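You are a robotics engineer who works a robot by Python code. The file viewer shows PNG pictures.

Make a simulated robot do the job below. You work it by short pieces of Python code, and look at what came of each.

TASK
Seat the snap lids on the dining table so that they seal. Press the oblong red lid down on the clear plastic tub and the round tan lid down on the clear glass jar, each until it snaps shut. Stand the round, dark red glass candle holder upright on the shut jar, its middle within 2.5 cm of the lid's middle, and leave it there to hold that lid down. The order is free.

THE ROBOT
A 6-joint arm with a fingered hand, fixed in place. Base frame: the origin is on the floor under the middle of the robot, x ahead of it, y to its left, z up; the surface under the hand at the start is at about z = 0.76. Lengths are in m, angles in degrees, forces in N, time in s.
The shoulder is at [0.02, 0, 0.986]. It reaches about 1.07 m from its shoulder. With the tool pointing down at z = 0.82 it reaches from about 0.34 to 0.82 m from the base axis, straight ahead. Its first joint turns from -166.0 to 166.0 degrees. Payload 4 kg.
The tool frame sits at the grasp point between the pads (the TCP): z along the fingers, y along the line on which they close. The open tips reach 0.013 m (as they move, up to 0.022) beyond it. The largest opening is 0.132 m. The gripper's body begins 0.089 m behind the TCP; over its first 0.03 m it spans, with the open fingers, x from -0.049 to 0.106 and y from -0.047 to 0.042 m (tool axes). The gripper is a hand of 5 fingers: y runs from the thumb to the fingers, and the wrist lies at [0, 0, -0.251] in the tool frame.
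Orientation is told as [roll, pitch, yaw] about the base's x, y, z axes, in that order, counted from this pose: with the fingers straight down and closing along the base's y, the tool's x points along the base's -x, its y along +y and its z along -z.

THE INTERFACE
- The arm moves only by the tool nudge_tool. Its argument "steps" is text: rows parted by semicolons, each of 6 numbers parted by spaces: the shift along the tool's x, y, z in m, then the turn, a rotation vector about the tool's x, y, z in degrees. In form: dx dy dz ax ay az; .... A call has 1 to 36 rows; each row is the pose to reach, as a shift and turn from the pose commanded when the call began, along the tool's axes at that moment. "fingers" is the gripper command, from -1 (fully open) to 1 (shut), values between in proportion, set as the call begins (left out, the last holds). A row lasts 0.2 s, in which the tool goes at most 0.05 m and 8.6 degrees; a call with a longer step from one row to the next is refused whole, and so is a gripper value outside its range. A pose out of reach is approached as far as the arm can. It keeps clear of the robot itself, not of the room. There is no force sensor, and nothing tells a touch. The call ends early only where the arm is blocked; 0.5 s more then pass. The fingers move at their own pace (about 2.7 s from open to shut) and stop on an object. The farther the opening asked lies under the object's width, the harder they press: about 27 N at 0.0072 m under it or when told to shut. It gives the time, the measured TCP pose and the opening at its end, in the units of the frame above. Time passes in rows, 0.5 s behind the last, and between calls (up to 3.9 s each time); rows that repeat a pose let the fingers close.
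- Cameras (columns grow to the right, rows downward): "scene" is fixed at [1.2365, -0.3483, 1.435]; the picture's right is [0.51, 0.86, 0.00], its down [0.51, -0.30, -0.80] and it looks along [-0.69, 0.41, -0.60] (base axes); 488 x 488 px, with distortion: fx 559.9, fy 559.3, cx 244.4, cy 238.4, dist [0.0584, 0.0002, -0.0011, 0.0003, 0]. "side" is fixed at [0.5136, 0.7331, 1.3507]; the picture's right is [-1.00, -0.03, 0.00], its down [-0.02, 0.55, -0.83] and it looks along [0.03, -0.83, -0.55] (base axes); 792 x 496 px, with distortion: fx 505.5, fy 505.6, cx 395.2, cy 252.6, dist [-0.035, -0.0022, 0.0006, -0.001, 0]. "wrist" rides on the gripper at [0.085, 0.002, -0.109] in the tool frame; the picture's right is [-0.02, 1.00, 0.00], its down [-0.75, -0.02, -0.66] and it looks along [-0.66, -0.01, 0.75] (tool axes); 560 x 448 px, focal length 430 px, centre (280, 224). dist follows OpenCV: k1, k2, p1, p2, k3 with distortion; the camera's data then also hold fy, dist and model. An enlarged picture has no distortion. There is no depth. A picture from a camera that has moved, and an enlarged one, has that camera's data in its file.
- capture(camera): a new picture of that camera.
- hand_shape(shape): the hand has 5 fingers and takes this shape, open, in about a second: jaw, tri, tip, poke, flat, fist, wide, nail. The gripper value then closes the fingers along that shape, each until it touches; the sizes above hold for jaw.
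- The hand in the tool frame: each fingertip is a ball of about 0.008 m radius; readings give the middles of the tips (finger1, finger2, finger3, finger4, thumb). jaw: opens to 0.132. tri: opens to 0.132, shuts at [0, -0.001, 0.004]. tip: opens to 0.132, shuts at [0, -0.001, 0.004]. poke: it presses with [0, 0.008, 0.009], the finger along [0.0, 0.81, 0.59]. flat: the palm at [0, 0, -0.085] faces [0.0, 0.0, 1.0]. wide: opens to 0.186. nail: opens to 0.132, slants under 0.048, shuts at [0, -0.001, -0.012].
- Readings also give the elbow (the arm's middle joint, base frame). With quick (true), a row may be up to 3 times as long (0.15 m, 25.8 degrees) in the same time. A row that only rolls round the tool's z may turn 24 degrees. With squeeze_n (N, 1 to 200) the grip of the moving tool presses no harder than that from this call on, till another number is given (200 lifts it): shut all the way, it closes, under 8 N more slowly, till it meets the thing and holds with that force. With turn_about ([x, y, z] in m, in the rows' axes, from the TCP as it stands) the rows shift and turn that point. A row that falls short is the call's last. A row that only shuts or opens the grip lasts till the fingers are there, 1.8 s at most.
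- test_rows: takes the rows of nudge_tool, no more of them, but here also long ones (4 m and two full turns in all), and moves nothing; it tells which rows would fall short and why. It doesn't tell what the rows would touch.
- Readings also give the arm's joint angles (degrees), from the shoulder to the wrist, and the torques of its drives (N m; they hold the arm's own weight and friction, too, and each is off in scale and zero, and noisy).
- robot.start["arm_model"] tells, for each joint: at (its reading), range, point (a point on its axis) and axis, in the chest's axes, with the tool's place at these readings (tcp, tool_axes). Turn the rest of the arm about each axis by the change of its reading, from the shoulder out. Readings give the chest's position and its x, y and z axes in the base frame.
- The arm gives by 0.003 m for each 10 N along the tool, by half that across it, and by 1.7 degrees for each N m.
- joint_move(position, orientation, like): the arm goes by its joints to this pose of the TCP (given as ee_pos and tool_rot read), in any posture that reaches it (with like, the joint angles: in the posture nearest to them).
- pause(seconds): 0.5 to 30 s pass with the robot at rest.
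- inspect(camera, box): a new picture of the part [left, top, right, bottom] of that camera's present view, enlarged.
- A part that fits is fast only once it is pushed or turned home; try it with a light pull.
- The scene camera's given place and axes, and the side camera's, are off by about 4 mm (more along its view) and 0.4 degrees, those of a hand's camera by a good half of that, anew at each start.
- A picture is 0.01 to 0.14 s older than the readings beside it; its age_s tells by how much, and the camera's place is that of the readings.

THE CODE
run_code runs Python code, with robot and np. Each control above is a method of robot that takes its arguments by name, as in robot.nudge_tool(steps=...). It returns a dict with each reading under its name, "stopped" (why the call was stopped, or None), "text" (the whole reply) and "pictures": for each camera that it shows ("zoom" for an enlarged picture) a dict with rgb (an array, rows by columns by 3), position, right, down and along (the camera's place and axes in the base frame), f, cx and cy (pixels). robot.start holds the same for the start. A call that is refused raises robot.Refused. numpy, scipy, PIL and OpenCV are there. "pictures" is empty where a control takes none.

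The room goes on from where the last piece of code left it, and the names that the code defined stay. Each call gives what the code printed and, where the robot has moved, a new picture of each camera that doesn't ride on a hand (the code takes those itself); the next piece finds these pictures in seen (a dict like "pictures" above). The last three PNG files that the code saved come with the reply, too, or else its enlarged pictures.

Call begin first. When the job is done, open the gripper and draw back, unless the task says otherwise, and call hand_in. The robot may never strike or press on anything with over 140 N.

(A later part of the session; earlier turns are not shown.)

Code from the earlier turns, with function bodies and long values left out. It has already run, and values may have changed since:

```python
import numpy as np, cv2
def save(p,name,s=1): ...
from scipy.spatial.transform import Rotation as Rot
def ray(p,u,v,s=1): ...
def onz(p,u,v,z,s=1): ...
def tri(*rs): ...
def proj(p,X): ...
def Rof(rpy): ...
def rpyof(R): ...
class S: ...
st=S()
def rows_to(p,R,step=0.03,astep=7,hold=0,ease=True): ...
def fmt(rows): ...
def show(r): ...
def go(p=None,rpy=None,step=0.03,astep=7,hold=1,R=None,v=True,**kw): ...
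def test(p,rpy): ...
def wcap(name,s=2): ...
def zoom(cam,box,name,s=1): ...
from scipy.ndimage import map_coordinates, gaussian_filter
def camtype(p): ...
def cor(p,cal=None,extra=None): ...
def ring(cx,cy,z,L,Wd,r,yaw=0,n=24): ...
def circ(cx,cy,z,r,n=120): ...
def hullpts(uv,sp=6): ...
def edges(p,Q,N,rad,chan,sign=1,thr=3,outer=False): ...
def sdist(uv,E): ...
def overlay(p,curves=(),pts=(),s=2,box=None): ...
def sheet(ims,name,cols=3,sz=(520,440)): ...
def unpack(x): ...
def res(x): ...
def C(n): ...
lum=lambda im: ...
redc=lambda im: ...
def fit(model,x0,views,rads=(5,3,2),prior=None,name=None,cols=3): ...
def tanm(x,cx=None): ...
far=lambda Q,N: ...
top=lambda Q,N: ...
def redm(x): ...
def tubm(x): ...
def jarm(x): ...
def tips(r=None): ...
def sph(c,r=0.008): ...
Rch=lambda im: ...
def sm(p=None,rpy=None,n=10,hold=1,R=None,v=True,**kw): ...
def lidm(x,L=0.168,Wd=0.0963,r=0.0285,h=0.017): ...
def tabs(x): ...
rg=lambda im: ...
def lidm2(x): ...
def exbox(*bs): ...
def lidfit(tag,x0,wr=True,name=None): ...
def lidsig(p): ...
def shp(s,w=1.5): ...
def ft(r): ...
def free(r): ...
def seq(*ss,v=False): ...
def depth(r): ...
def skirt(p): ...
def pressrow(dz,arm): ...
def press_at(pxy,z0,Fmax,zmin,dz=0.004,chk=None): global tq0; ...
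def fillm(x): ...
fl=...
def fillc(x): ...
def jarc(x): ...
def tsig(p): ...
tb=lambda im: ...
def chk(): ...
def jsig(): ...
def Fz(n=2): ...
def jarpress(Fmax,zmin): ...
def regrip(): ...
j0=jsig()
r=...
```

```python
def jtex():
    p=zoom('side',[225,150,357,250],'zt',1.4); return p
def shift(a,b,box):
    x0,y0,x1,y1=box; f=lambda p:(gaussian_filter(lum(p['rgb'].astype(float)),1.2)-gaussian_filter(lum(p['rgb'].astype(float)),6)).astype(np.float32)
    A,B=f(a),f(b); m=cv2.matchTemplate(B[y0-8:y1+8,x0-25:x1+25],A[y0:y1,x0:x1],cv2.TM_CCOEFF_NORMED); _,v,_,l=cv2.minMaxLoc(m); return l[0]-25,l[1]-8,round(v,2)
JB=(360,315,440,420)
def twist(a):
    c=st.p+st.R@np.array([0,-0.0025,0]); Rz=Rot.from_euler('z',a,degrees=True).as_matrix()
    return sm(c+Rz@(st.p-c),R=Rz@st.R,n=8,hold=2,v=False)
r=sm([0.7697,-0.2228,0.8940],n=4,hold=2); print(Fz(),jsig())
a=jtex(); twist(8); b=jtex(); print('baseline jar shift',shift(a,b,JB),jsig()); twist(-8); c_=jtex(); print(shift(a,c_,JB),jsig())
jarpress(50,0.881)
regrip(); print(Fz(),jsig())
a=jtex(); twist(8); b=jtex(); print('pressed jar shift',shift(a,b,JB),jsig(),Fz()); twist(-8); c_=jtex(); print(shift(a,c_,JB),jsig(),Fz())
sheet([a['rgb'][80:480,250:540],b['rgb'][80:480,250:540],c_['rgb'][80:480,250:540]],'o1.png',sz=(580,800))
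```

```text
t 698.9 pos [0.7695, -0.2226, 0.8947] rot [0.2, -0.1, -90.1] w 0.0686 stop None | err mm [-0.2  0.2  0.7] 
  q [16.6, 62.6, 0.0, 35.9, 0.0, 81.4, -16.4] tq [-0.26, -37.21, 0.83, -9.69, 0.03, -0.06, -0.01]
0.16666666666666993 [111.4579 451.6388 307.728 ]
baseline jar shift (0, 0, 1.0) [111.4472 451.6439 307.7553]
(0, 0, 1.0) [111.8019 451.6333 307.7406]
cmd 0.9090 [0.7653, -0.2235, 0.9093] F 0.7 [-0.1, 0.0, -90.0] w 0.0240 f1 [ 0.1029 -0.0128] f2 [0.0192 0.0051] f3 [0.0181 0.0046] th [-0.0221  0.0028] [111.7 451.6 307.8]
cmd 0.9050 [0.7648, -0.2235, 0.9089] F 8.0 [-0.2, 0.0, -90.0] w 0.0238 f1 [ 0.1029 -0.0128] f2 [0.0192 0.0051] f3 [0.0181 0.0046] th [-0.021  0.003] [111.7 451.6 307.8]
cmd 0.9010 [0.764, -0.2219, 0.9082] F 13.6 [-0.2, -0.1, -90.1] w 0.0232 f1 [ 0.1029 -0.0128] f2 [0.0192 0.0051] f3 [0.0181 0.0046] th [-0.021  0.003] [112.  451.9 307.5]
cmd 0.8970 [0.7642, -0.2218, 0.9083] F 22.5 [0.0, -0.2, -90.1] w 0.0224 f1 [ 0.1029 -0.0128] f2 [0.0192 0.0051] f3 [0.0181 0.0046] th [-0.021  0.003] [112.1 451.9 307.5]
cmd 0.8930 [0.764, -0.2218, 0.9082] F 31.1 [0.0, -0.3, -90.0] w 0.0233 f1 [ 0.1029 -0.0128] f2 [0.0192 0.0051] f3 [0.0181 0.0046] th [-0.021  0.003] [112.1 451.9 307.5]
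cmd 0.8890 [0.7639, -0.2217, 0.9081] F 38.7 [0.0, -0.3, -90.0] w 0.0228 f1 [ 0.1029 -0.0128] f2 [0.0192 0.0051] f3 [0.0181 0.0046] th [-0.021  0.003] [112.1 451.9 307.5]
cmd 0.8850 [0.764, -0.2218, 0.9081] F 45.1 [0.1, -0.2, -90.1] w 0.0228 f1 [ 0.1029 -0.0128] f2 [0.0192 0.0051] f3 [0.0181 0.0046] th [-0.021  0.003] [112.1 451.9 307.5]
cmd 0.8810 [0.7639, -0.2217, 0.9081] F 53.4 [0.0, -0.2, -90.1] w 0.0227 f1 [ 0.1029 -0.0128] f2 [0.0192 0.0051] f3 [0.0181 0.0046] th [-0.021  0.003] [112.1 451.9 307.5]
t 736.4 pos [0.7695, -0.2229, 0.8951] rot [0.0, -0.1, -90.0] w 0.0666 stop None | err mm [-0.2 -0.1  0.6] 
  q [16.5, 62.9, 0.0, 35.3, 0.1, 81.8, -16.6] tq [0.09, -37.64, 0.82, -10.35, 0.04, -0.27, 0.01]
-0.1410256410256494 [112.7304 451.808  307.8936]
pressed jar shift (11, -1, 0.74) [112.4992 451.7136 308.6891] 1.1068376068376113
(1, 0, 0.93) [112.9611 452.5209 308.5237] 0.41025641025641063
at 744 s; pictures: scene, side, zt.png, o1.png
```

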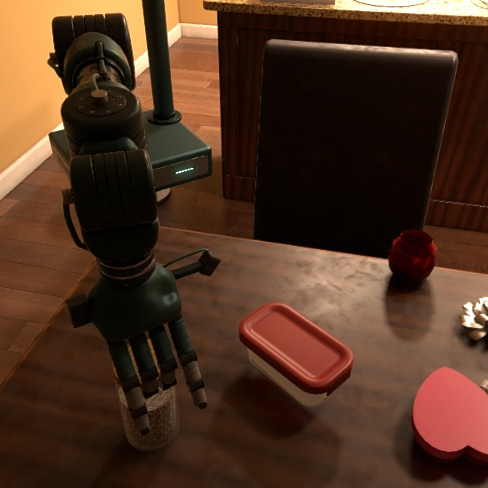

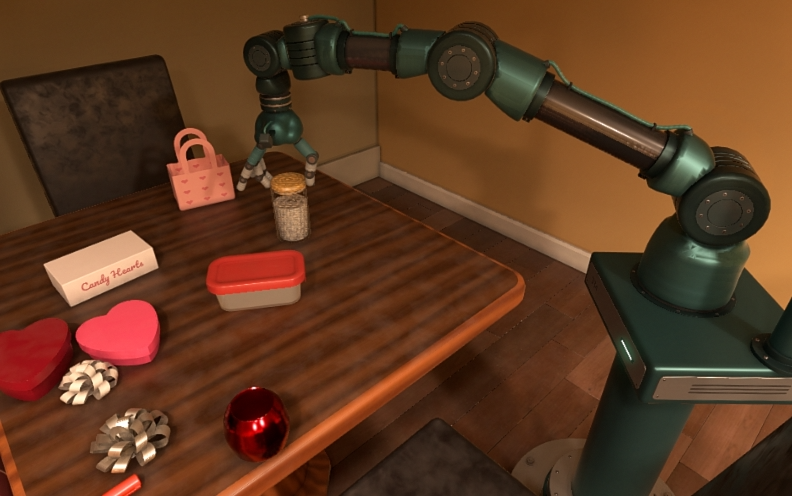

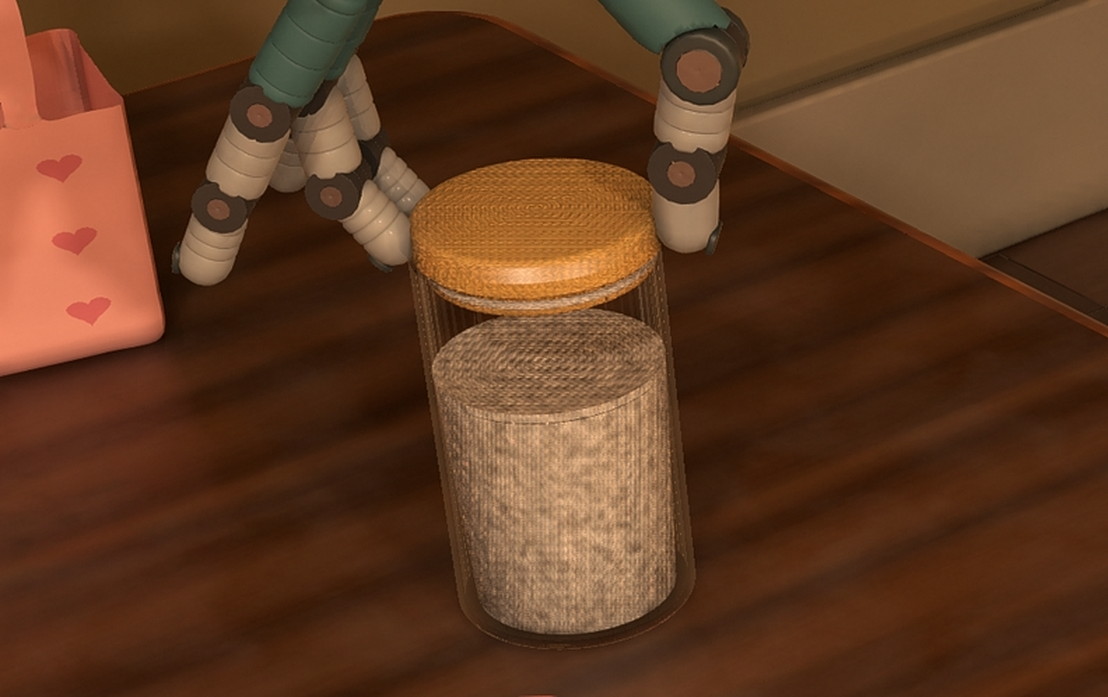

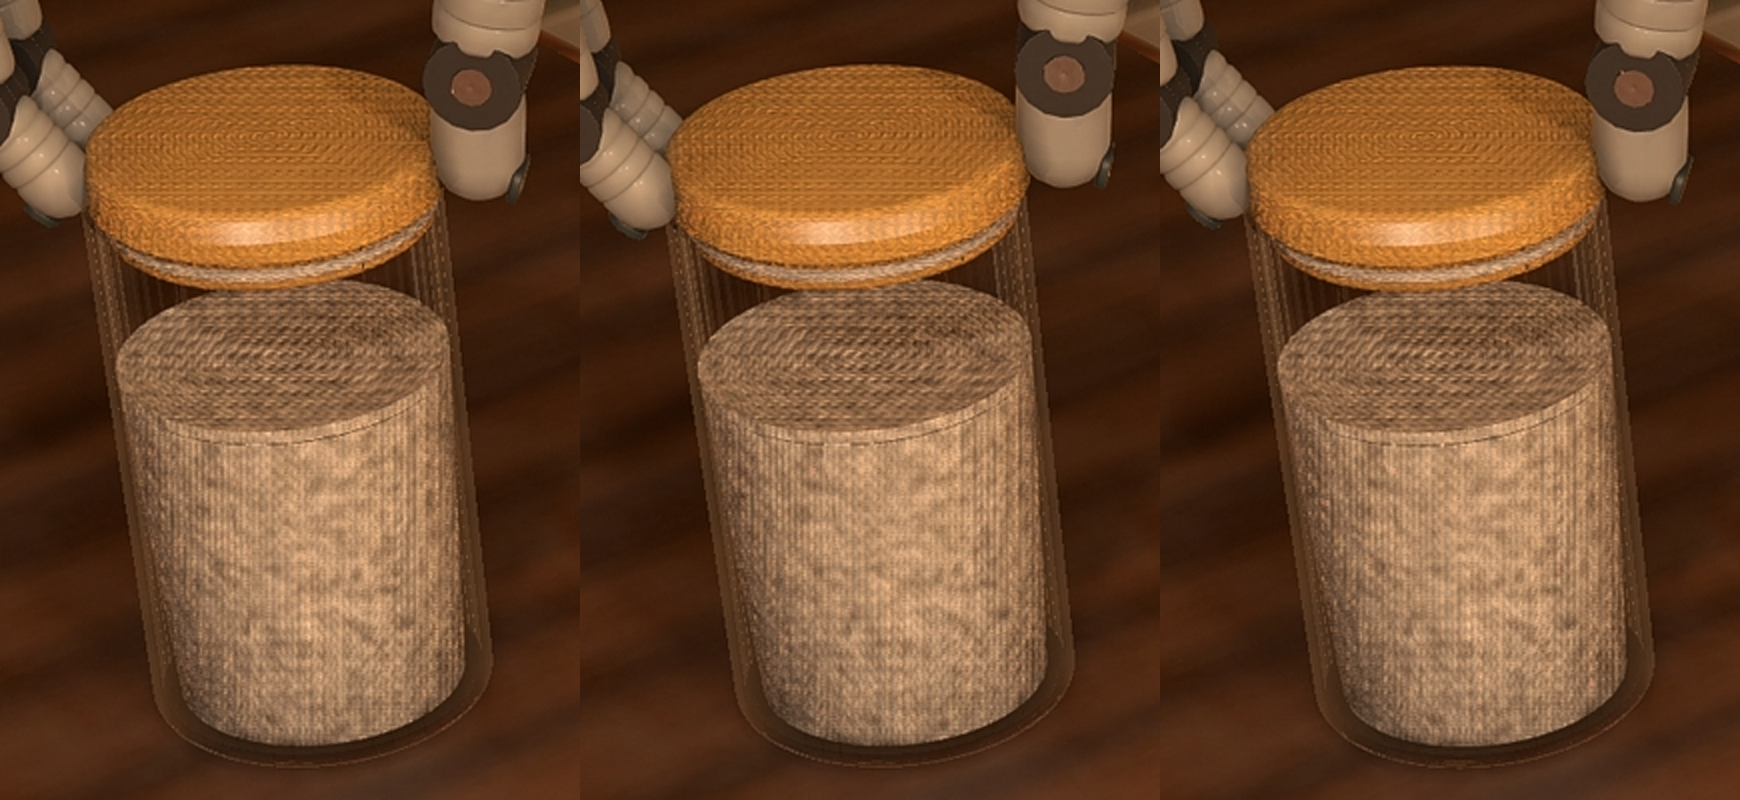

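```python
sm(n=1,hold=5,fingers=-0.5,v=False)
sm([0.7675,-0.2226,0.93],n=6,hold=0,v=False)
sm([0.7675,-0.10,0.95],n=10,hold=1,v=False)
def jarfit(tag):
    zoom('side',[225,150,357,250],'ja'+tag,1.4); zoom('scene',[95,335,200,460],'jc'+tag,1.8)
    l=fit(tanm,[0.767,-0.2226,0.895,0.037,0.0105],{'ja'+tag:(tb,1,lambda Q,N:N[:,1]<0.0),'jc'+tag:(tb,1,lambda Q,N:N[:,1]<0.1)},prior=[1,1,1,1,1e-5])
    f=fit(fillm,fl,{'ja'+tag:(lum,1,lambda Q,N:(np.abs(N[:,0])>0.35)&(N[:,1]<0.1)),'jc'+tag:(lum,1,lambda Q,N:N[:,1]>0.1)},prior=[1,1,1e-5,1e-5])
    print('lid - jar (mm)',np.round((l[:2]-f[:2])*1000,1),'top',round(l[2],4)); return l,f
l_,f_=jarfit('1')
```

```text
fit [ 0.7649 -0.2219  0.8946  0.0377  0.0105] {'ja1': (42, 0.26), 'jc1': (73, 0.02)}
fit [ 0.7668 -0.2218  0.8439  0.0354] {'ja1': (19, 0.46), 'jc1': (58, 0.3)}
lid - jar (mm) [-1.9 -0.1] top 0.8946
at 750 s; pictures: scene, side, ja1.png, jc1.png
```

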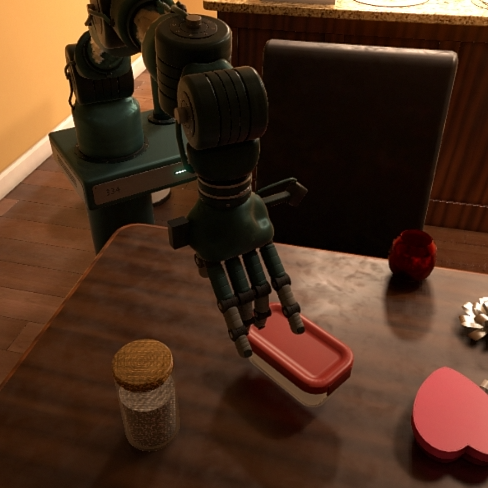

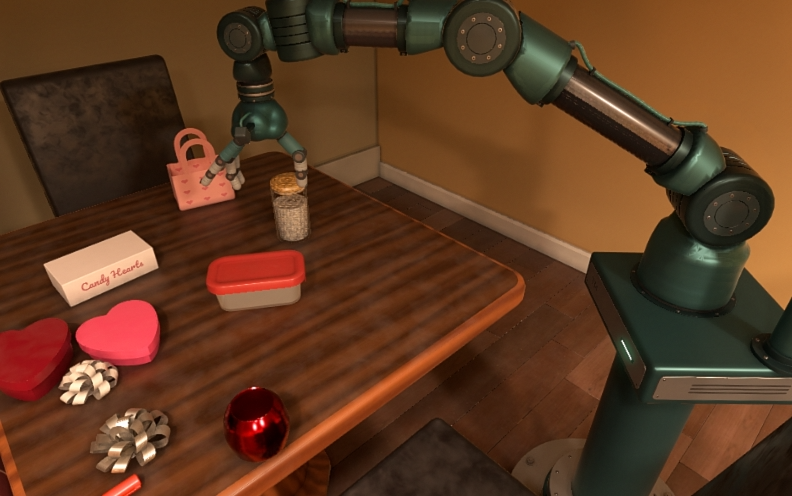

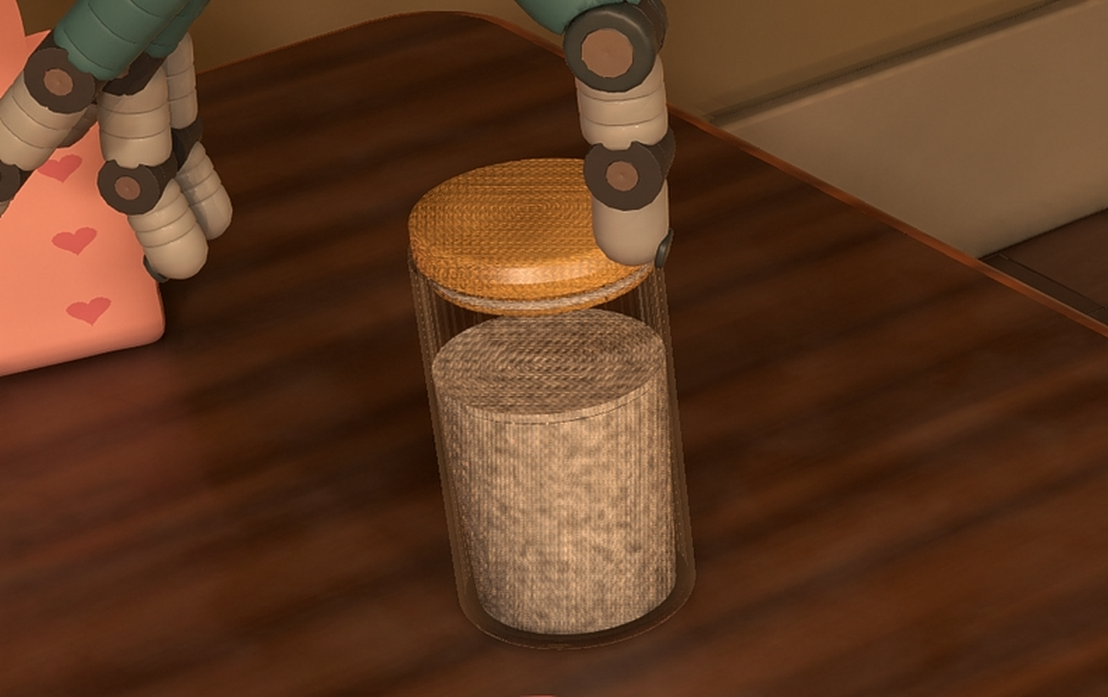

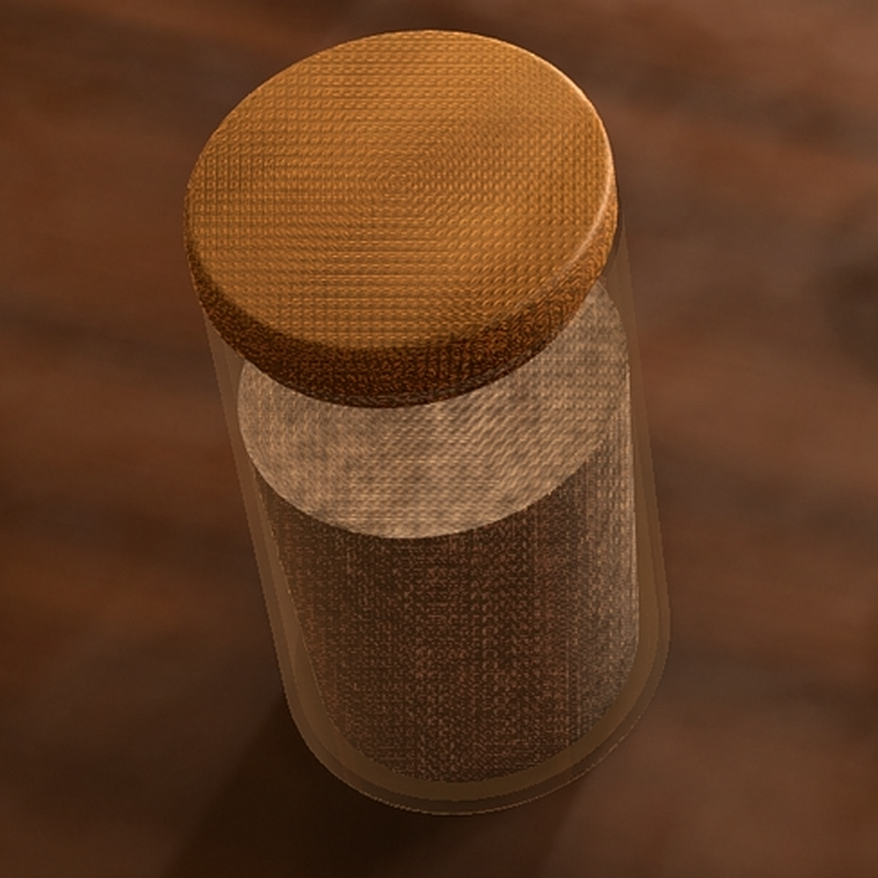

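```python
import io,contextlib
def quick(yl=-0.2219):
    p=zoom('side',[225,150,357,250],'zt',1.4)
    with contextlib.redirect_stdout(io.StringIO()):
        l=fit(tanm,[0.766,yl,0.8948,0.0375,0.0105],{'zt':(tb,1,lambda Q,N:(N[:,1]<-0.5)&(Q[:,0]>312)&(Q[:,0]<448))},rads=(6,3,2),prior=[1,1e-6,1,1e-6,1e-6])
        f=fit(fillm,[0.7668,yl,fl[2],fl[3]],{'zt':(lum,1,lambda Q,N:(np.abs(N[:,0])>0.3)&(N[:,1]<0.1))},prior=[1,1e-6,1,1e-6])
    return 'lid x %.1f z %.1f | jar x %.1f z %.1f'%(l[0]*1e3,l[2]*1e3,f[0]*1e3,f[2]*1e3)
RT=Rot.from_euler('y',-1.5,degrees=True).as_matrix()@Rof([0,0,-90])
def regrip2(lx,ly,sq=4):
    sm([lx+0.0025,ly,0.93],R=RT,n=10,hold=0,v=False,fingers=-0.35)
    sm(n=1,hold=8,v=False)
    sm([lx+0.0025,ly,0.8968],n=8,hold=2,v=False)
    print('before grip',quick())
    r=sm(n=1,hold=16,fingers=1,squeeze_n=sq); print(r['fingertips']); print('tips z',tips()[[1,2,4],2]); print('gripped',quick()); return r
regrip2(0.7649,-0.2219)
a=jtex(); twist(8); b=jtex(); print('twist: jar shift',shift(a,b,JB),quick(),Fz()); twist(-8); c_=jtex(); print(shift(a,c_,JB),quick())
sm(st.p+[0.002,0,0],n=4,hold=2,v=False); print('shifted',quick(),Fz())
```

```text
before grip lid x 765.4 z 894.6 | jar x 767.1 z 843.7
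t 761.2 pos [0.7678, -0.2229, 0.8956] rot [1.6, -0.2, -89.9] w 0.0691 stop None | err mm [ 0.4 -1.  -1.2] 
  q [16.7, 60.2, 0.0, 40.8, -1.1, 77.5, -15.7] tq [0.18, -36.17, 1.18, -10.34, 0.06, -0.21, 0.04]
[[0.0351, 0.087, -0.0008], [0.0116, 0.0394, 0.005], [-0.0122, 0.0383, 0.0058], [-0.0348, 0.0864, -0.001], [0.0002, -0.0497, 0.0035]]
tips z [0.8917 0.8909 0.8907]
gripped lid x 765.5 z 894.6 | jar x 767.2 z 843.7
twist: jar shift (8, -1, 0.76) lid x 766.1 z 894.7 | jar x 767.7 z 843.6 1.2393162393162418
(-1, 0, 0.95) lid x 766.4 z 894.6 | jar x 767.9 z 843.6
shifted lid x 767.1 z 894.8 | jar x 768.7 z 843.8 0.7991452991453011
at 769 s; pictures: scene, side, zt.png
```

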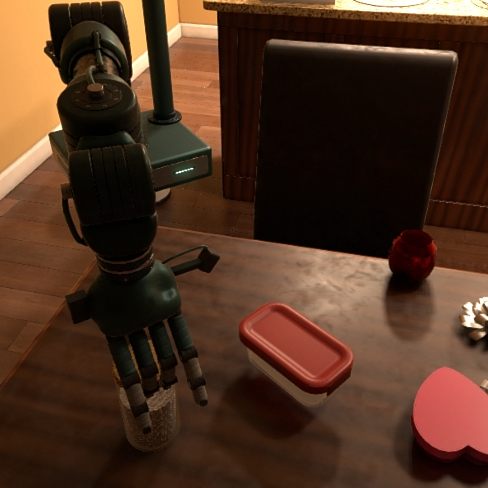

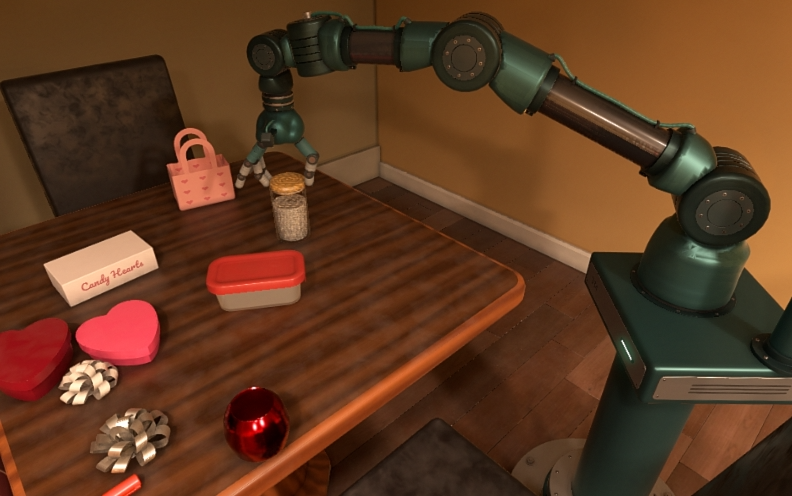

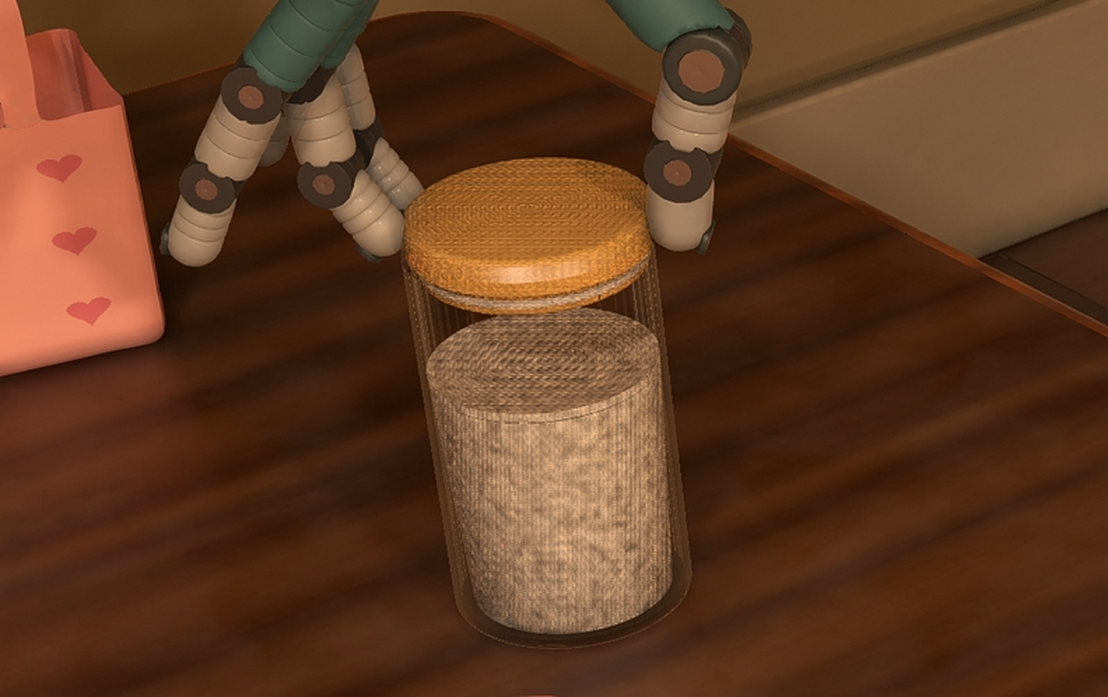

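```python
r=sm(n=1,hold=4,fingers=1,squeeze_n=7); print(quick(),Fz())
for i in range(8):
    r=sm(st.p+[0,0,0.0007],n=2,hold=1,v=False); F=Fz(); print('cmd %.4f'%st.p[2],r['ee_pos'],'F %.1f'%F,quick(),r['width'])
```

```text
t 769.8 pos [0.7691, -0.2209, 0.8968] rot [1.5, -0.1, -89.9] w 0.0683 stop None | err mm [-0.3  1.   0. ] 
  q [16.8, 60.7, 0.0, 39.8, -1.6, 78.1, -15.2] tq [0.2, -36.63, 0.94, -10.93, 0.1, -0.52, -0.09]
lid x 766.9 z 894.6 | jar x 768.5 z 843.7 0.46581196581196116
cmd 0.8975 [0.7692, -0.2209, 0.8968] F 0.3 lid x 766.9 z 894.6 | jar x 768.5 z 843.7 0.0683
cmd 0.8982 [0.769, -0.2208, 0.8969] F -1.3 lid x 767.1 z 894.6 | jar x 768.7 z 843.7 0.0683
cmd 0.8989 [0.7688, -0.222, 0.8986] F 0.8 lid x 768.5 z 897.2 | jar x 768.8 z 843.7 0.0684
cmd 0.8996 [0.7692, -0.2215, 0.9003] F 1.3 lid x 767.7 z 897.3 | jar x 768.7 z 843.7 0.0684
cmd 0.9003 [0.7686, -0.2209, 0.9013] F 1.1 lid x 767.9 z 898.2 | jar x 768.7 z 843.7 0.0684
cmd 0.9010 [0.769, -0.2218, 0.9016] F 1.1 lid x 767.8 z 899.2 | jar x 768.7 z 843.7 0.0684
cmd 0.9017 [0.769, -0.2219, 0.9017] F 1.3 lid x 767.8 z 899.2 | jar x 768.7 z 843.7 0.0684
cmd 0.9024 [0.7697, -0.2228, 0.9029] F 1.1 lid x 767.9 z 900.2 | jar x 768.7 z 843.7 0.0684
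at 785 s; pictures: scene, side, zt.png
```

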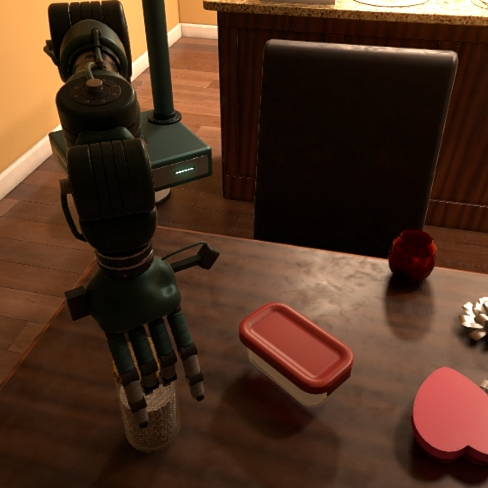

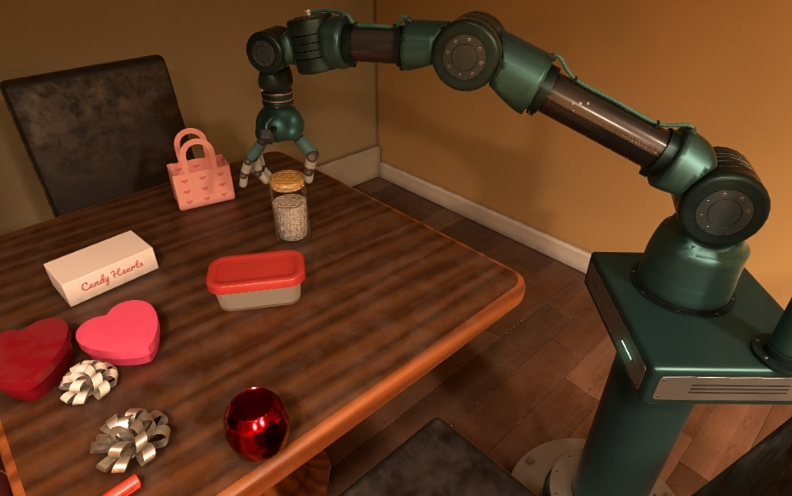

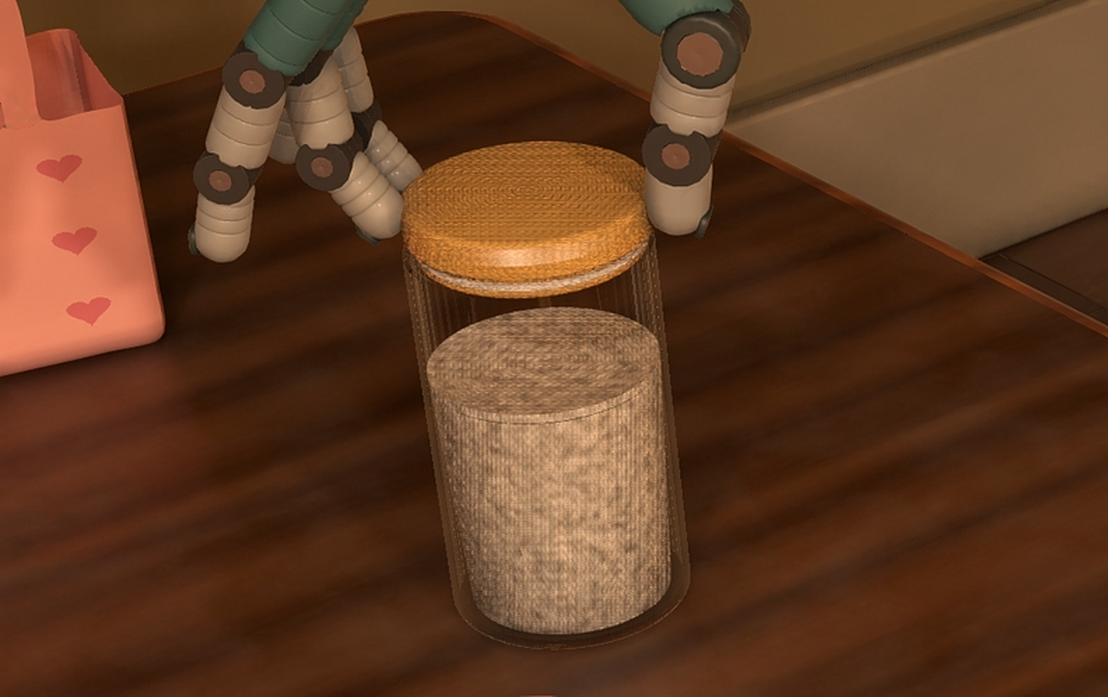

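```python
r=sm([st.p[0]+0.0005,st.p[1],0.8962],n=8,hold=3); print(quick(),Fz())
sm(n=1,hold=5,fingers=-0.5,v=False); print(quick())
sm([st.p[0],st.p[1],0.93],n=6,hold=0,v=False)
sm([0.70,-0.08,0.96],[0,0,-90],n=12,hold=1,v=False)
l_,f_=jarfit('2')
```

```text
t 787.1 pos [0.7686, -0.2213, 0.8972] rot [1.5, -0.1, -90.0] w 0.0684 stop None | err mm [-1.3  0.6  1. ] 
  q [16.8, 60.6, 0.0, 39.9, -1.7, 77.9, -15.2] tq [0.19, -36.23, 1.08, -10.06, 0.08, -0.02, 0.07]
lid x 767.5 z 894.7 | jar x 768.7 z 843.7 1.6153846153846128
lid x 768.0 z 894.7 | jar x 768.8 z 843.7
fit [ 0.7675 -0.2221  0.8946  0.0377  0.0105] {'ja2': (42, 0.43), 'jc2': (74, 0.25)}
fit [ 0.7684 -0.2217  0.8439  0.0354] {'ja2': (19, 0.27), 'jc2': (57, 0.25)}
lid - jar (mm) [-0.9 -0.4] top 0.8946
at 795 s; pictures: scene, side, zt.png, ja2.png, jc2.png
```

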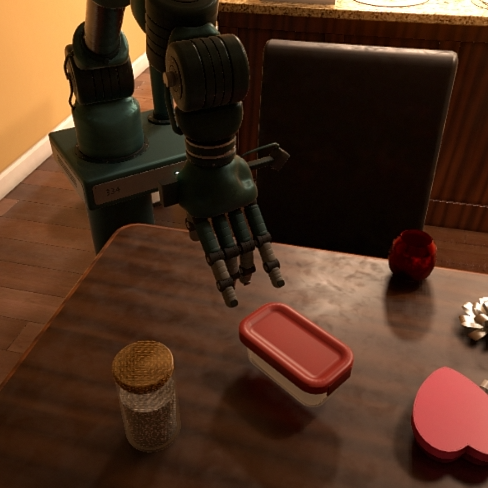

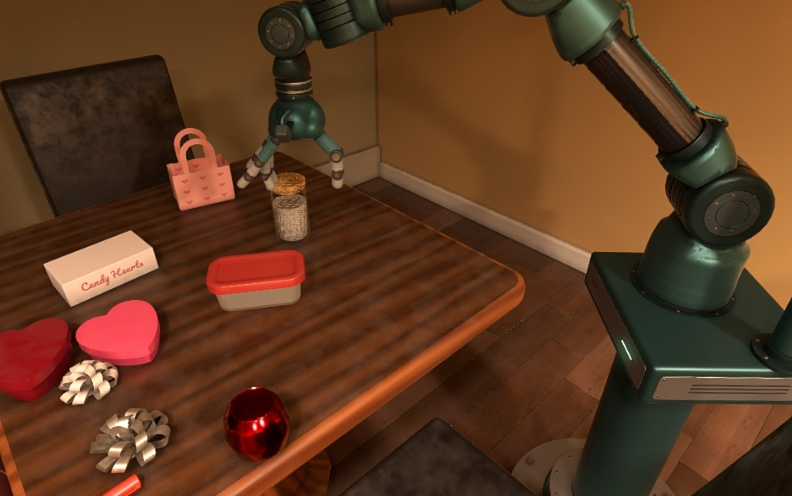

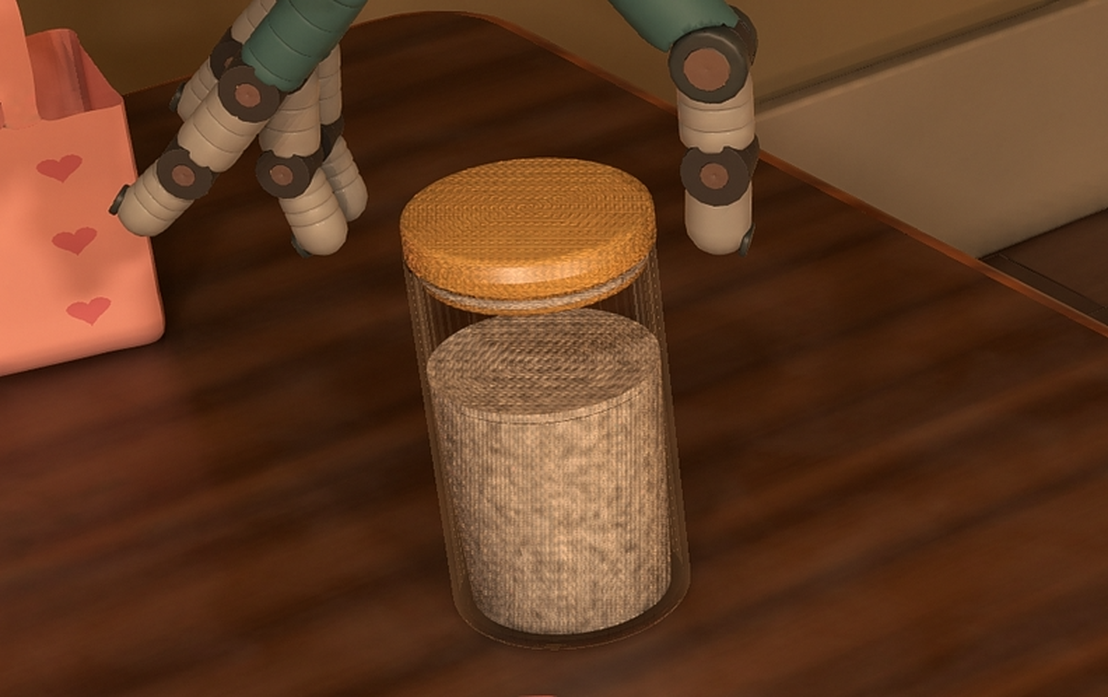

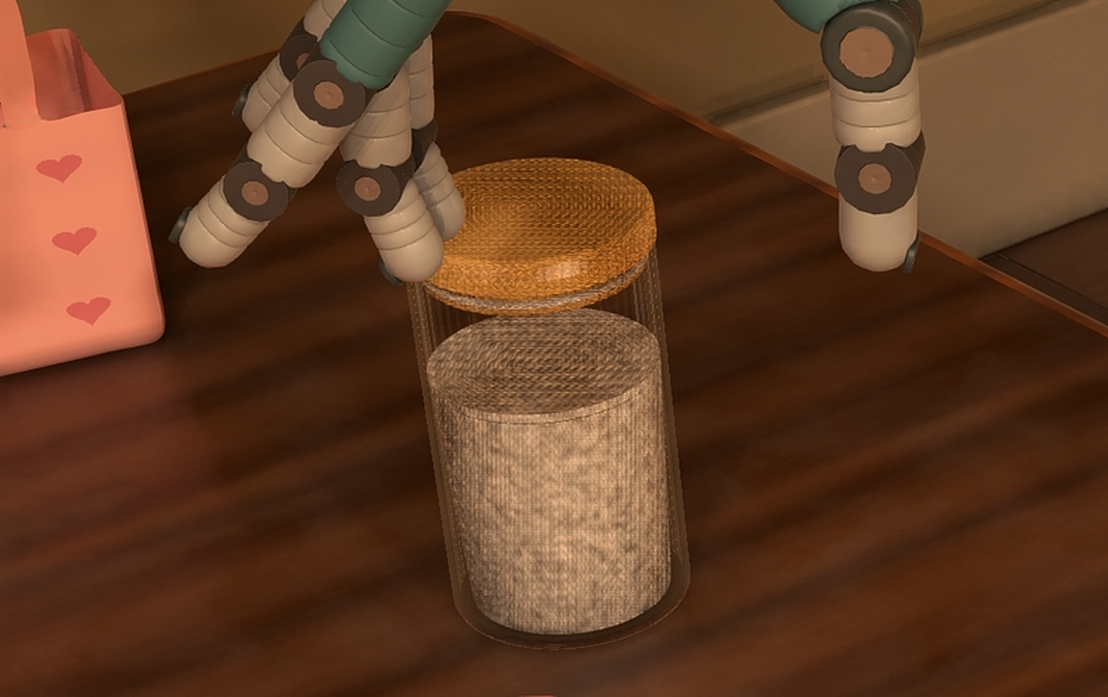

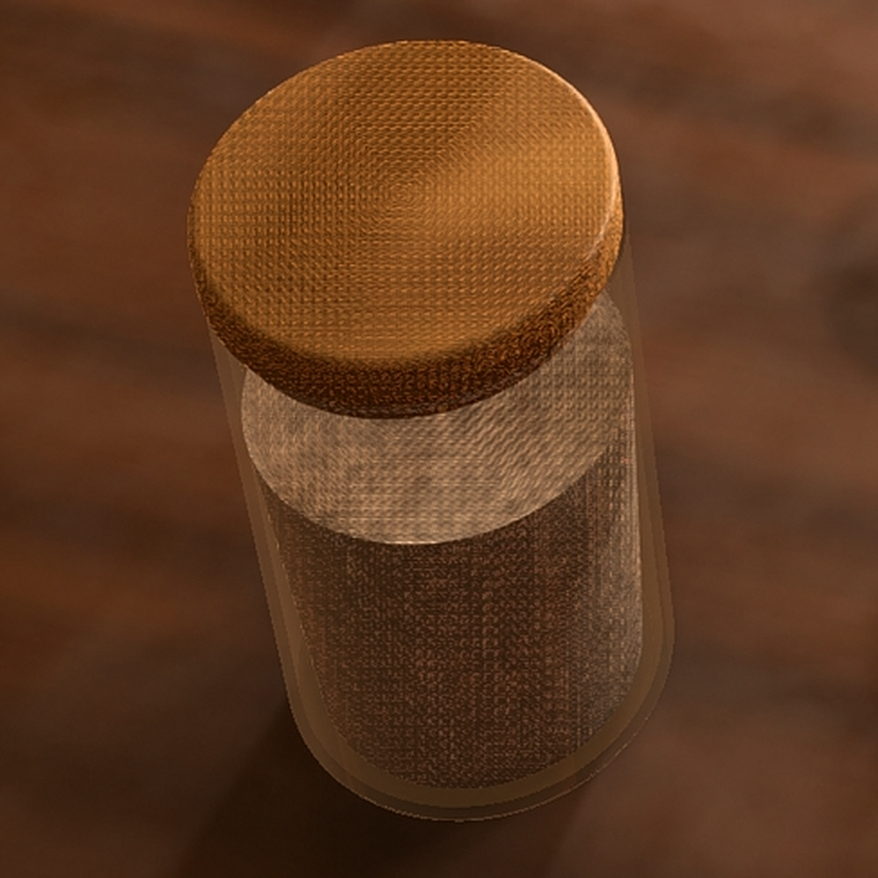

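```python
def jarpress2(Fmax,zmin):
    sm([0.7660,-0.2220,0.93],[0,0,-90],n=10,hold=0,v=False)
    sm(n=1,hold=10,fingers=0.66,squeeze_n=200,v=False)
    press_at([0.7662,-0.2220],0.913,Fmax,zmin,dz=0.004,chk=None)
    print(quick())
    sm([0.7662,-0.2220,0.93],n=4,hold=0,v=False)
jarpress2(52,0.880)
regrip2(0.7675,-0.2221)
a=jtex(); twist(6); b=jtex(); print('twist: jar shift',shift(a,b,JB),quick(),Fz()); twist(-6); c_=jtex(); print(shift(a,c_,JB),quick())
sm(n=1,hold=5,fingers=-0.5,v=False)
sm([st.p[0],st.p[1],0.93],n=6,hold=0,v=False)
jarpress2(52,0.880)
sm([0.62,0.02,0.97],n=14,hold=1,fingers=-1)
l_,f_=jarfit('3')
```

```text
cmd 0.9090 [0.7661, -0.2219, 0.9094] F 2.1 [0.1, 0.1, -90.0] w 0.0219 f1 [ 0.1026 -0.0111] f2 [0.0183 0.005 ] f3 [0.0191 0.0047] th [-0.0216  0.0031] 
cmd 0.9050 [0.766, -0.2219, 0.9091] F 7.8 [0.1, 0.1, -90.0] w 0.0224 f1 [ 0.1026 -0.0111] f2 [0.0183 0.005 ] f3 [0.0191 0.0047] th [-0.0216  0.0031] 
cmd 0.9010 [0.7659, -0.2217, 0.9089] F 15.7 [0.0, 0.0, -90.0] w 0.0229 f1 [ 0.1026 -0.0111] f2 [0.0183 0.005 ] f3 [0.0191 0.0047] th [-0.0216  0.0031] 
cmd 0.8970 [0.7657, -0.2219, 0.9082] F 23.2 [0.1, 0.0, -90.0] w 0.0239 f1 [ 0.1026 -0.0111] f2 [0.0183 0.005 ] f3 [0.0198 0.0053] th [-0.0212  0.0016] 
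cmd 0.8930 [0.7657, -0.2218, 0.9086] F 31.6 [0.1, -0.1, -90.0] w 0.0217 f1 [ 0.1026 -0.0111] f2 [0.0183 0.005 ] f3 [0.0191 0.0048] th [-0.0213  0.0032] 
cmd 0.8890 [0.7659, -0.2219, 0.9084] F 39.0 [0.2, -0.1, -90.0] w 0.0222 f1 [ 0.1026 -0.0111] f2 [0.0183 0.005 ] f3 [0.0191 0.0048] th [-0.0213  0.0032] 
cmd 0.8850 [0.7654, -0.2218, 0.9083] F 45.2 [0.1, -0.1, -90.0] w 0.0230 f1 [ 0.1026 -0.0111] f2 [0.02   0.0049] f3 [0.0201 0.0048] th [-0.0213  0.0032] 
cmd 0.8810 [0.7661, -0.2218, 0.908] F 52.3 [0.2, -0.1, -90.0] w 0.0244 f1 [ 0.1026 -0.0111] f2 [0.0184 0.0055] f3 [0.0193 0.0048] th [-0.0211  0.0018] 
lid x 765.1 z 894.9 | jar x 768.6 z 843.6
before grip lid x 768.6 z 894.7 | jar x 768.6 z 843.6
t 827.9 pos [0.7698, -0.2231, 0.897] rot [1.7, 0.1, -89.9] w 0.0692 stop None | err mm [-0.2 -1.   0.2] 
  q [17.0, 60.7, 0.0, 39.8, -2.6, 77.9, -14.5] tq [-0.12, -36.41, 0.98, -10.04, 0.0, -0.14, 0.03]
[[0.0349, 0.0863, -0.0008], [0.0117, 0.0399, 0.005], [-0.012, 0.0391, 0.0044], [-0.0345, 0.0867, -0.0008], [0.0003, -0.0486, 0.0026]]
tips z [0.8932 0.8937 0.893 ]
gripped lid x 768.6 z 894.7 | jar x 768.6 z 843.6
twist: jar shift (6, 0, 0.83) lid x 769.0 z 894.6 | jar x 768.9 z 843.5 1.3376068376068326
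(0, 0, 0.98) lid x 769.0 z 894.7 | jar x 768.9 z 843.6
cmd 0.9090 [0.7654, -0.2218, 0.9097] F 3.0 [0.2, 0.2, -89.9] w 0.0222 f1 [ 0.102 -0.012] f2 [0.0192 0.0044] f3 [0.0186 0.0051] th [-0.0221  0.0032] 
cmd 0.9050 [0.765, -0.2218, 0.9093] F 8.5 [0.1, 0.1, -90.0] w 0.0226 f1 [ 0.102 -0.012] f2 [0.0192 0.0044] f3 [0.0186 0.0051] th [-0.0205  0.0026] 
cmd 0.9010 [0.7651, -0.2218, 0.9092] F 15.3 [0.1, 0.1, -89.9] w 0.0232 f1 [ 0.102 -0.012] f2 [0.0192 0.0044] f3 [0.0186 0.0051] th [-0.0205  0.0026] 
cmd 0.8970 [0.7653, -0.2217, 0.9091] F 22.7 [0.1, 0.0, -89.9] w 0.0236 f1 [ 0.102 -0.012] f2 [0.0192 0.0044] f3 [0.0186 0.0051] th [-0.0205  0.0026] 
cmd 0.8930 [0.7649, -0.2217, 0.9093] F 30.6 [0.1, -0.1, -90.0] w 0.0225 f1 [ 0.102 -0.012] f2 [0.0192 0.0044] f3 [0.0186 0.0051] th [-0.0205  0.0026] 
cmd 0.8890 [0.7649, -0.2217, 0.9093] F 38.2 [0.0, -0.1, -90.0] w 0.0221 f1 [ 0.102 -0.012] f2 [0.0192 0.0044] f3 [0.0186 0.0051] th [-0.0205  0.0026] 
cmd 0.8850 [0.7649, -0.2217, 0.9093] F 45.7 [0.0, -0.1, -90.1] w 0.0222 f1 [ 0.102 -0.012] f2 [0.0192 0.0044] f3 [0.0186 0.0051] th [-0.0205  0.0026] 
cmd 0.8810 [0.7649, -0.2217, 0.9089] F 52.4 [0.0, -0.1, -90.1] w 0.0242 f1 [ 0.102 -0.012] f2 [0.0192 0.0044] f3 [0.0186 0.0051] th [-0.0211  0.0025] 
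lid x 769.0 z 894.7 | jar x 769.0 z 843.6
t 860.4 pos [0.6206, 0.0204, 0.9697] rot [0.0, 0.2, -89.9] w 0.1319 stop None | err mm [ 0.6  0.4 -0.3] 
  q [-1.9, 30.7, 0.0, 87.9, -0.1, 61.4, 1.9] tq [0.68, -25.38, 1.04, -9.21, -0.05, 0.03, 0.14]
fit [ 0.7684 -0.2214  0.895   0.0377  0.0105] {'ja3': (27, 0.27), 'jc3': (74, 0.04)}
fit [ 0.7686 -0.2216  0.8439  0.0354] {'ja3': (14, 0.88), 'jc3': (58, 0.23)}
lid - jar (mm) [-0.2  0.2] top 0.895
at 860 s; pictures: scene, side, zt.png, ja3.png, jc3.png
```

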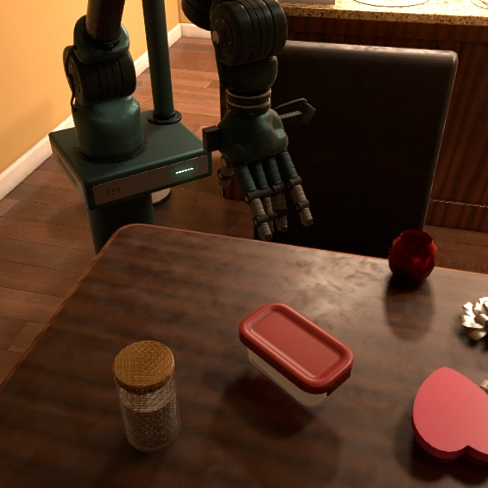

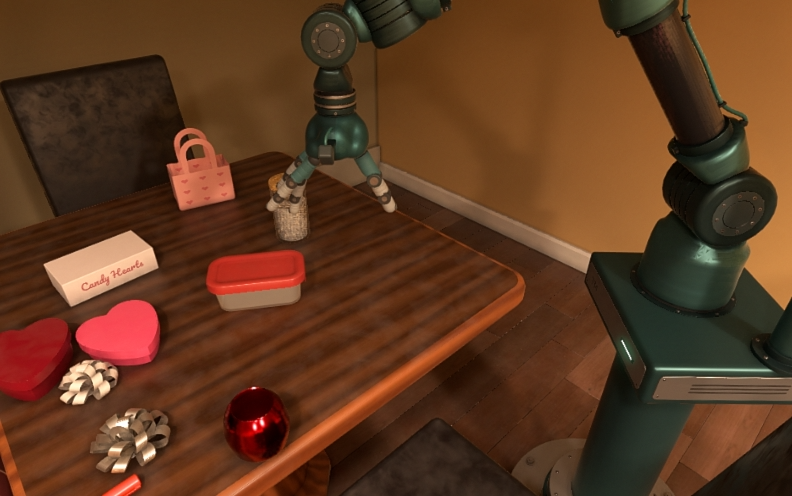

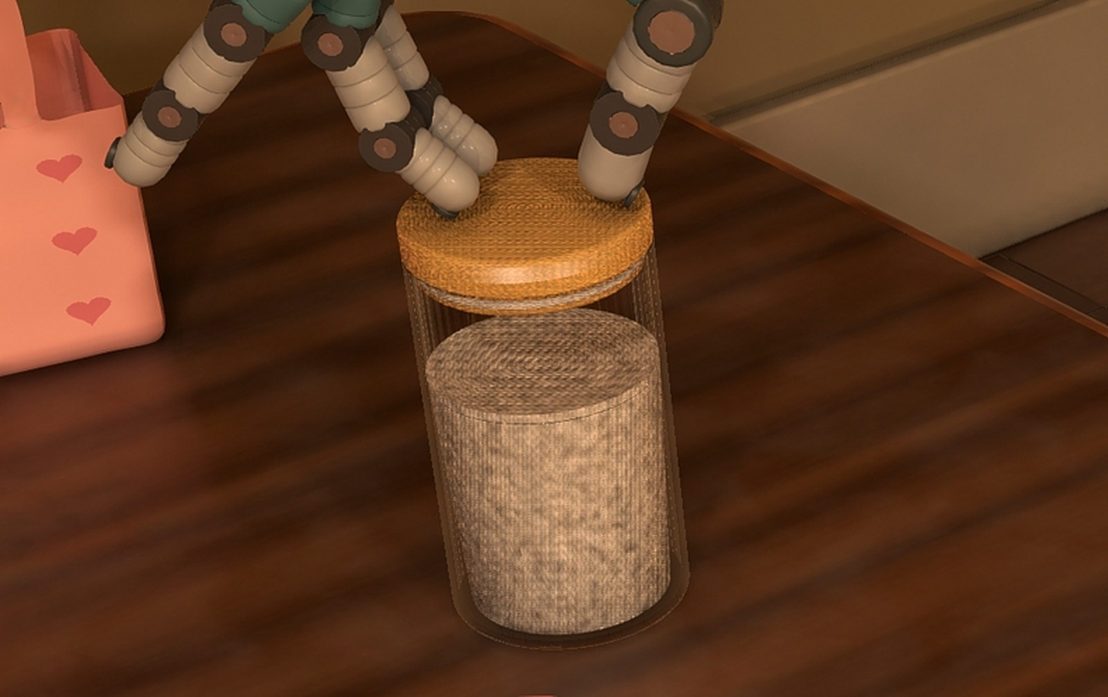

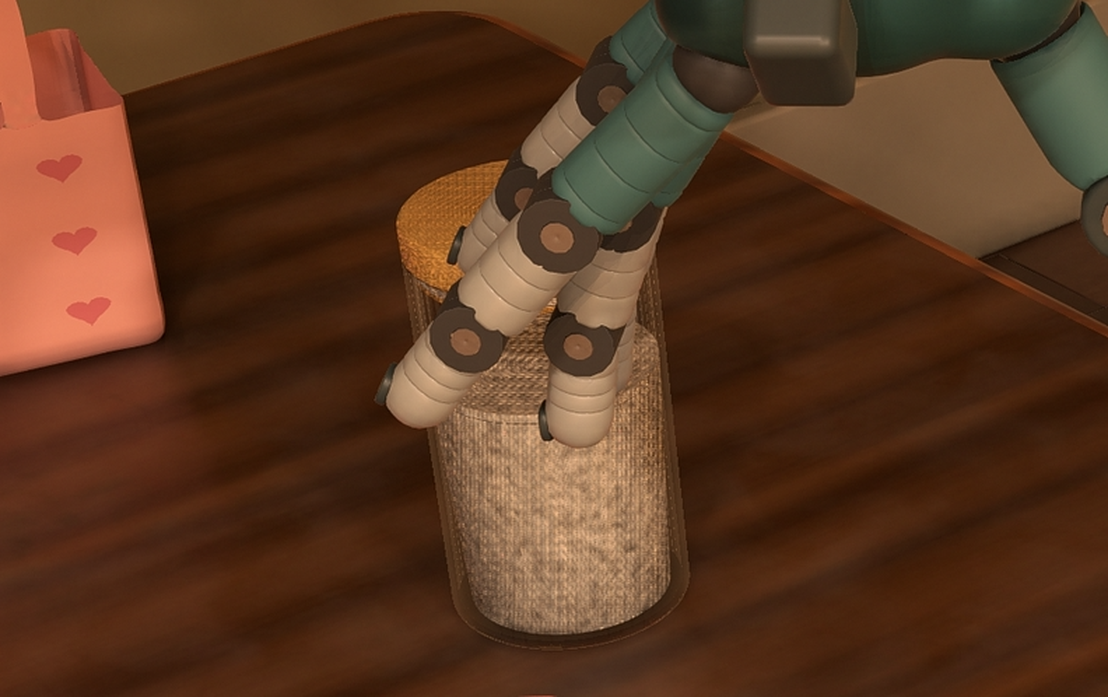

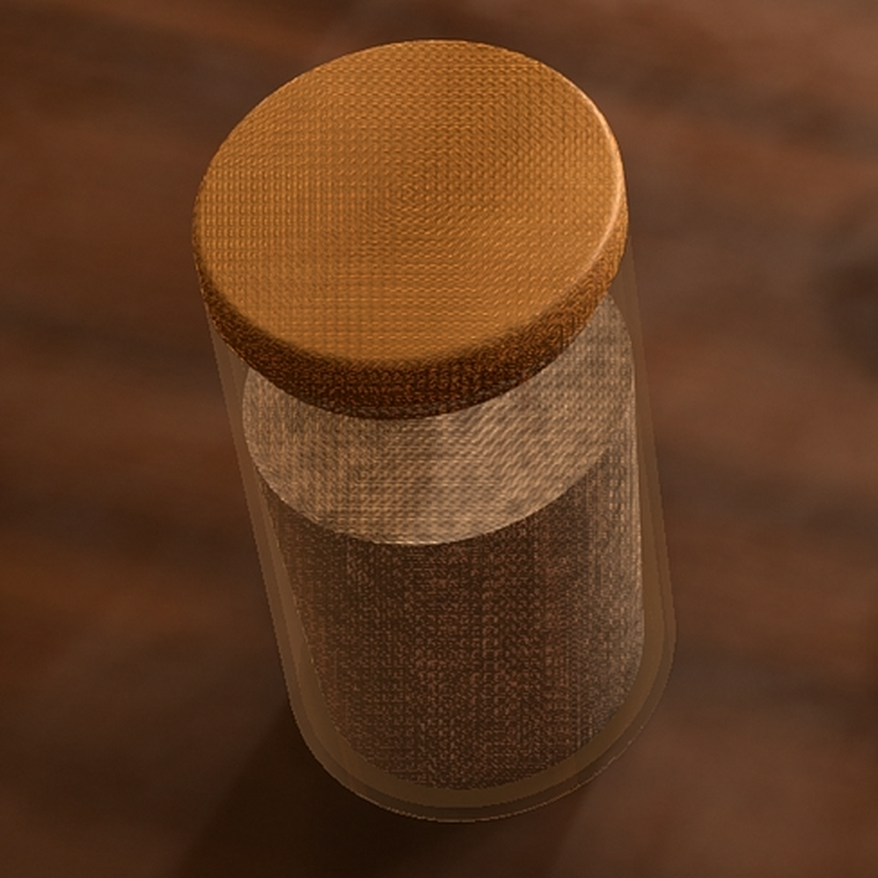

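```python
sc=cor(seen['scene']); sd=cor(seen['side'])
o,d=ray(sc,268,42)
for z in (0.85,0.9,0.95,1.0,1.05):
    X=o+d*(z-o[2])/d[2]; o2,d2=ray(sc,457,53); X2=o2+d2*(z-o2[2])/d2[2]; print(z,X,proj(sd,X),X2)
print('candle top',tri(ray(C('z8'),492,197,1.3),ray(C('z7'),480,238,1.8)))
print('bow',onz(sd,132,440,0.78),onz(sd,88,381,0.78))
```

```text
0.85 [-0.3172  0.6617  0.85  ] [[1094.9603  589.2011]] [0.0862 1.0843 0.85  ]
0.9 [-0.1847  0.5753  0.9   ] [[1177.1082  591.7248]] [0.1843 0.962  0.9   ]
0.95 [-0.0522  0.489   0.95  ] [[1039.9488  490.5947]] [0.2824 0.8396 0.95  ]
1.0 [0.0803 0.4027 1.    ] [[867.4664 379.1751]] [0.3805 0.7172 1.    ]
1.05 [0.2128 0.3164 1.05  ] [[705.0509 278.6171]] [0.4786 0.5948 1.05  ]
candle top (array([0.7051, 0.3149, 0.8405]), [0.0006, 0.0006])
bow [0.8701 0.3307 0.78  ] [0.9832 0.2335 0.78  ]
at 860 s; pictures: none, as the robot has not moved
```

```python
r=robot.hand_shape(shape='jaw'); st.last=r
r=sm([0.62,0.28,0.95],[0,0,0],n=26,hold=2); print(r['fingertips']); wcap('w40')
r=sm([0.69,0.315,0.92],[0,0,0],n=12,hold=2); wcap('w41');
```

```text
t 867.0 pos [0.619, 0.28, 0.9498] rot [-0.1, 0.0, -0.2] w 0.1318 stop None | err mm [-1.   0.  -0.2] 
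  q [-25.1, 39.3, 0.0, 75.0, 0.2, 65.7, -64.9] tq [0.12, -30.1, 1.02, -9.2, -0.05, -0.04, 0.08]
[[0.0347, 0.0733, 0.0049], [0.0119, 0.0735, 0.005], [-0.0123, 0.0747, 0.0046], [-0.0347, 0.074, 0.0052], [0.0003, -0.0764, 0.0029]]
t 869.9 pos [0.6894, 0.3153, 0.9202] rot [-0.1, 0.0, -0.3] w 0.1318 stop None | err mm [-0.6  0.3  0.2] 
  q [-25.3, 52.5, 0.0, 53.4, 0.4, 74.1, -64.8] tq [0.42, -34.8, 1.03, -9.31, 0.12, -0.07, 0.05]
at 870 s; pictures: scene, side, w40.png, w41.png
```

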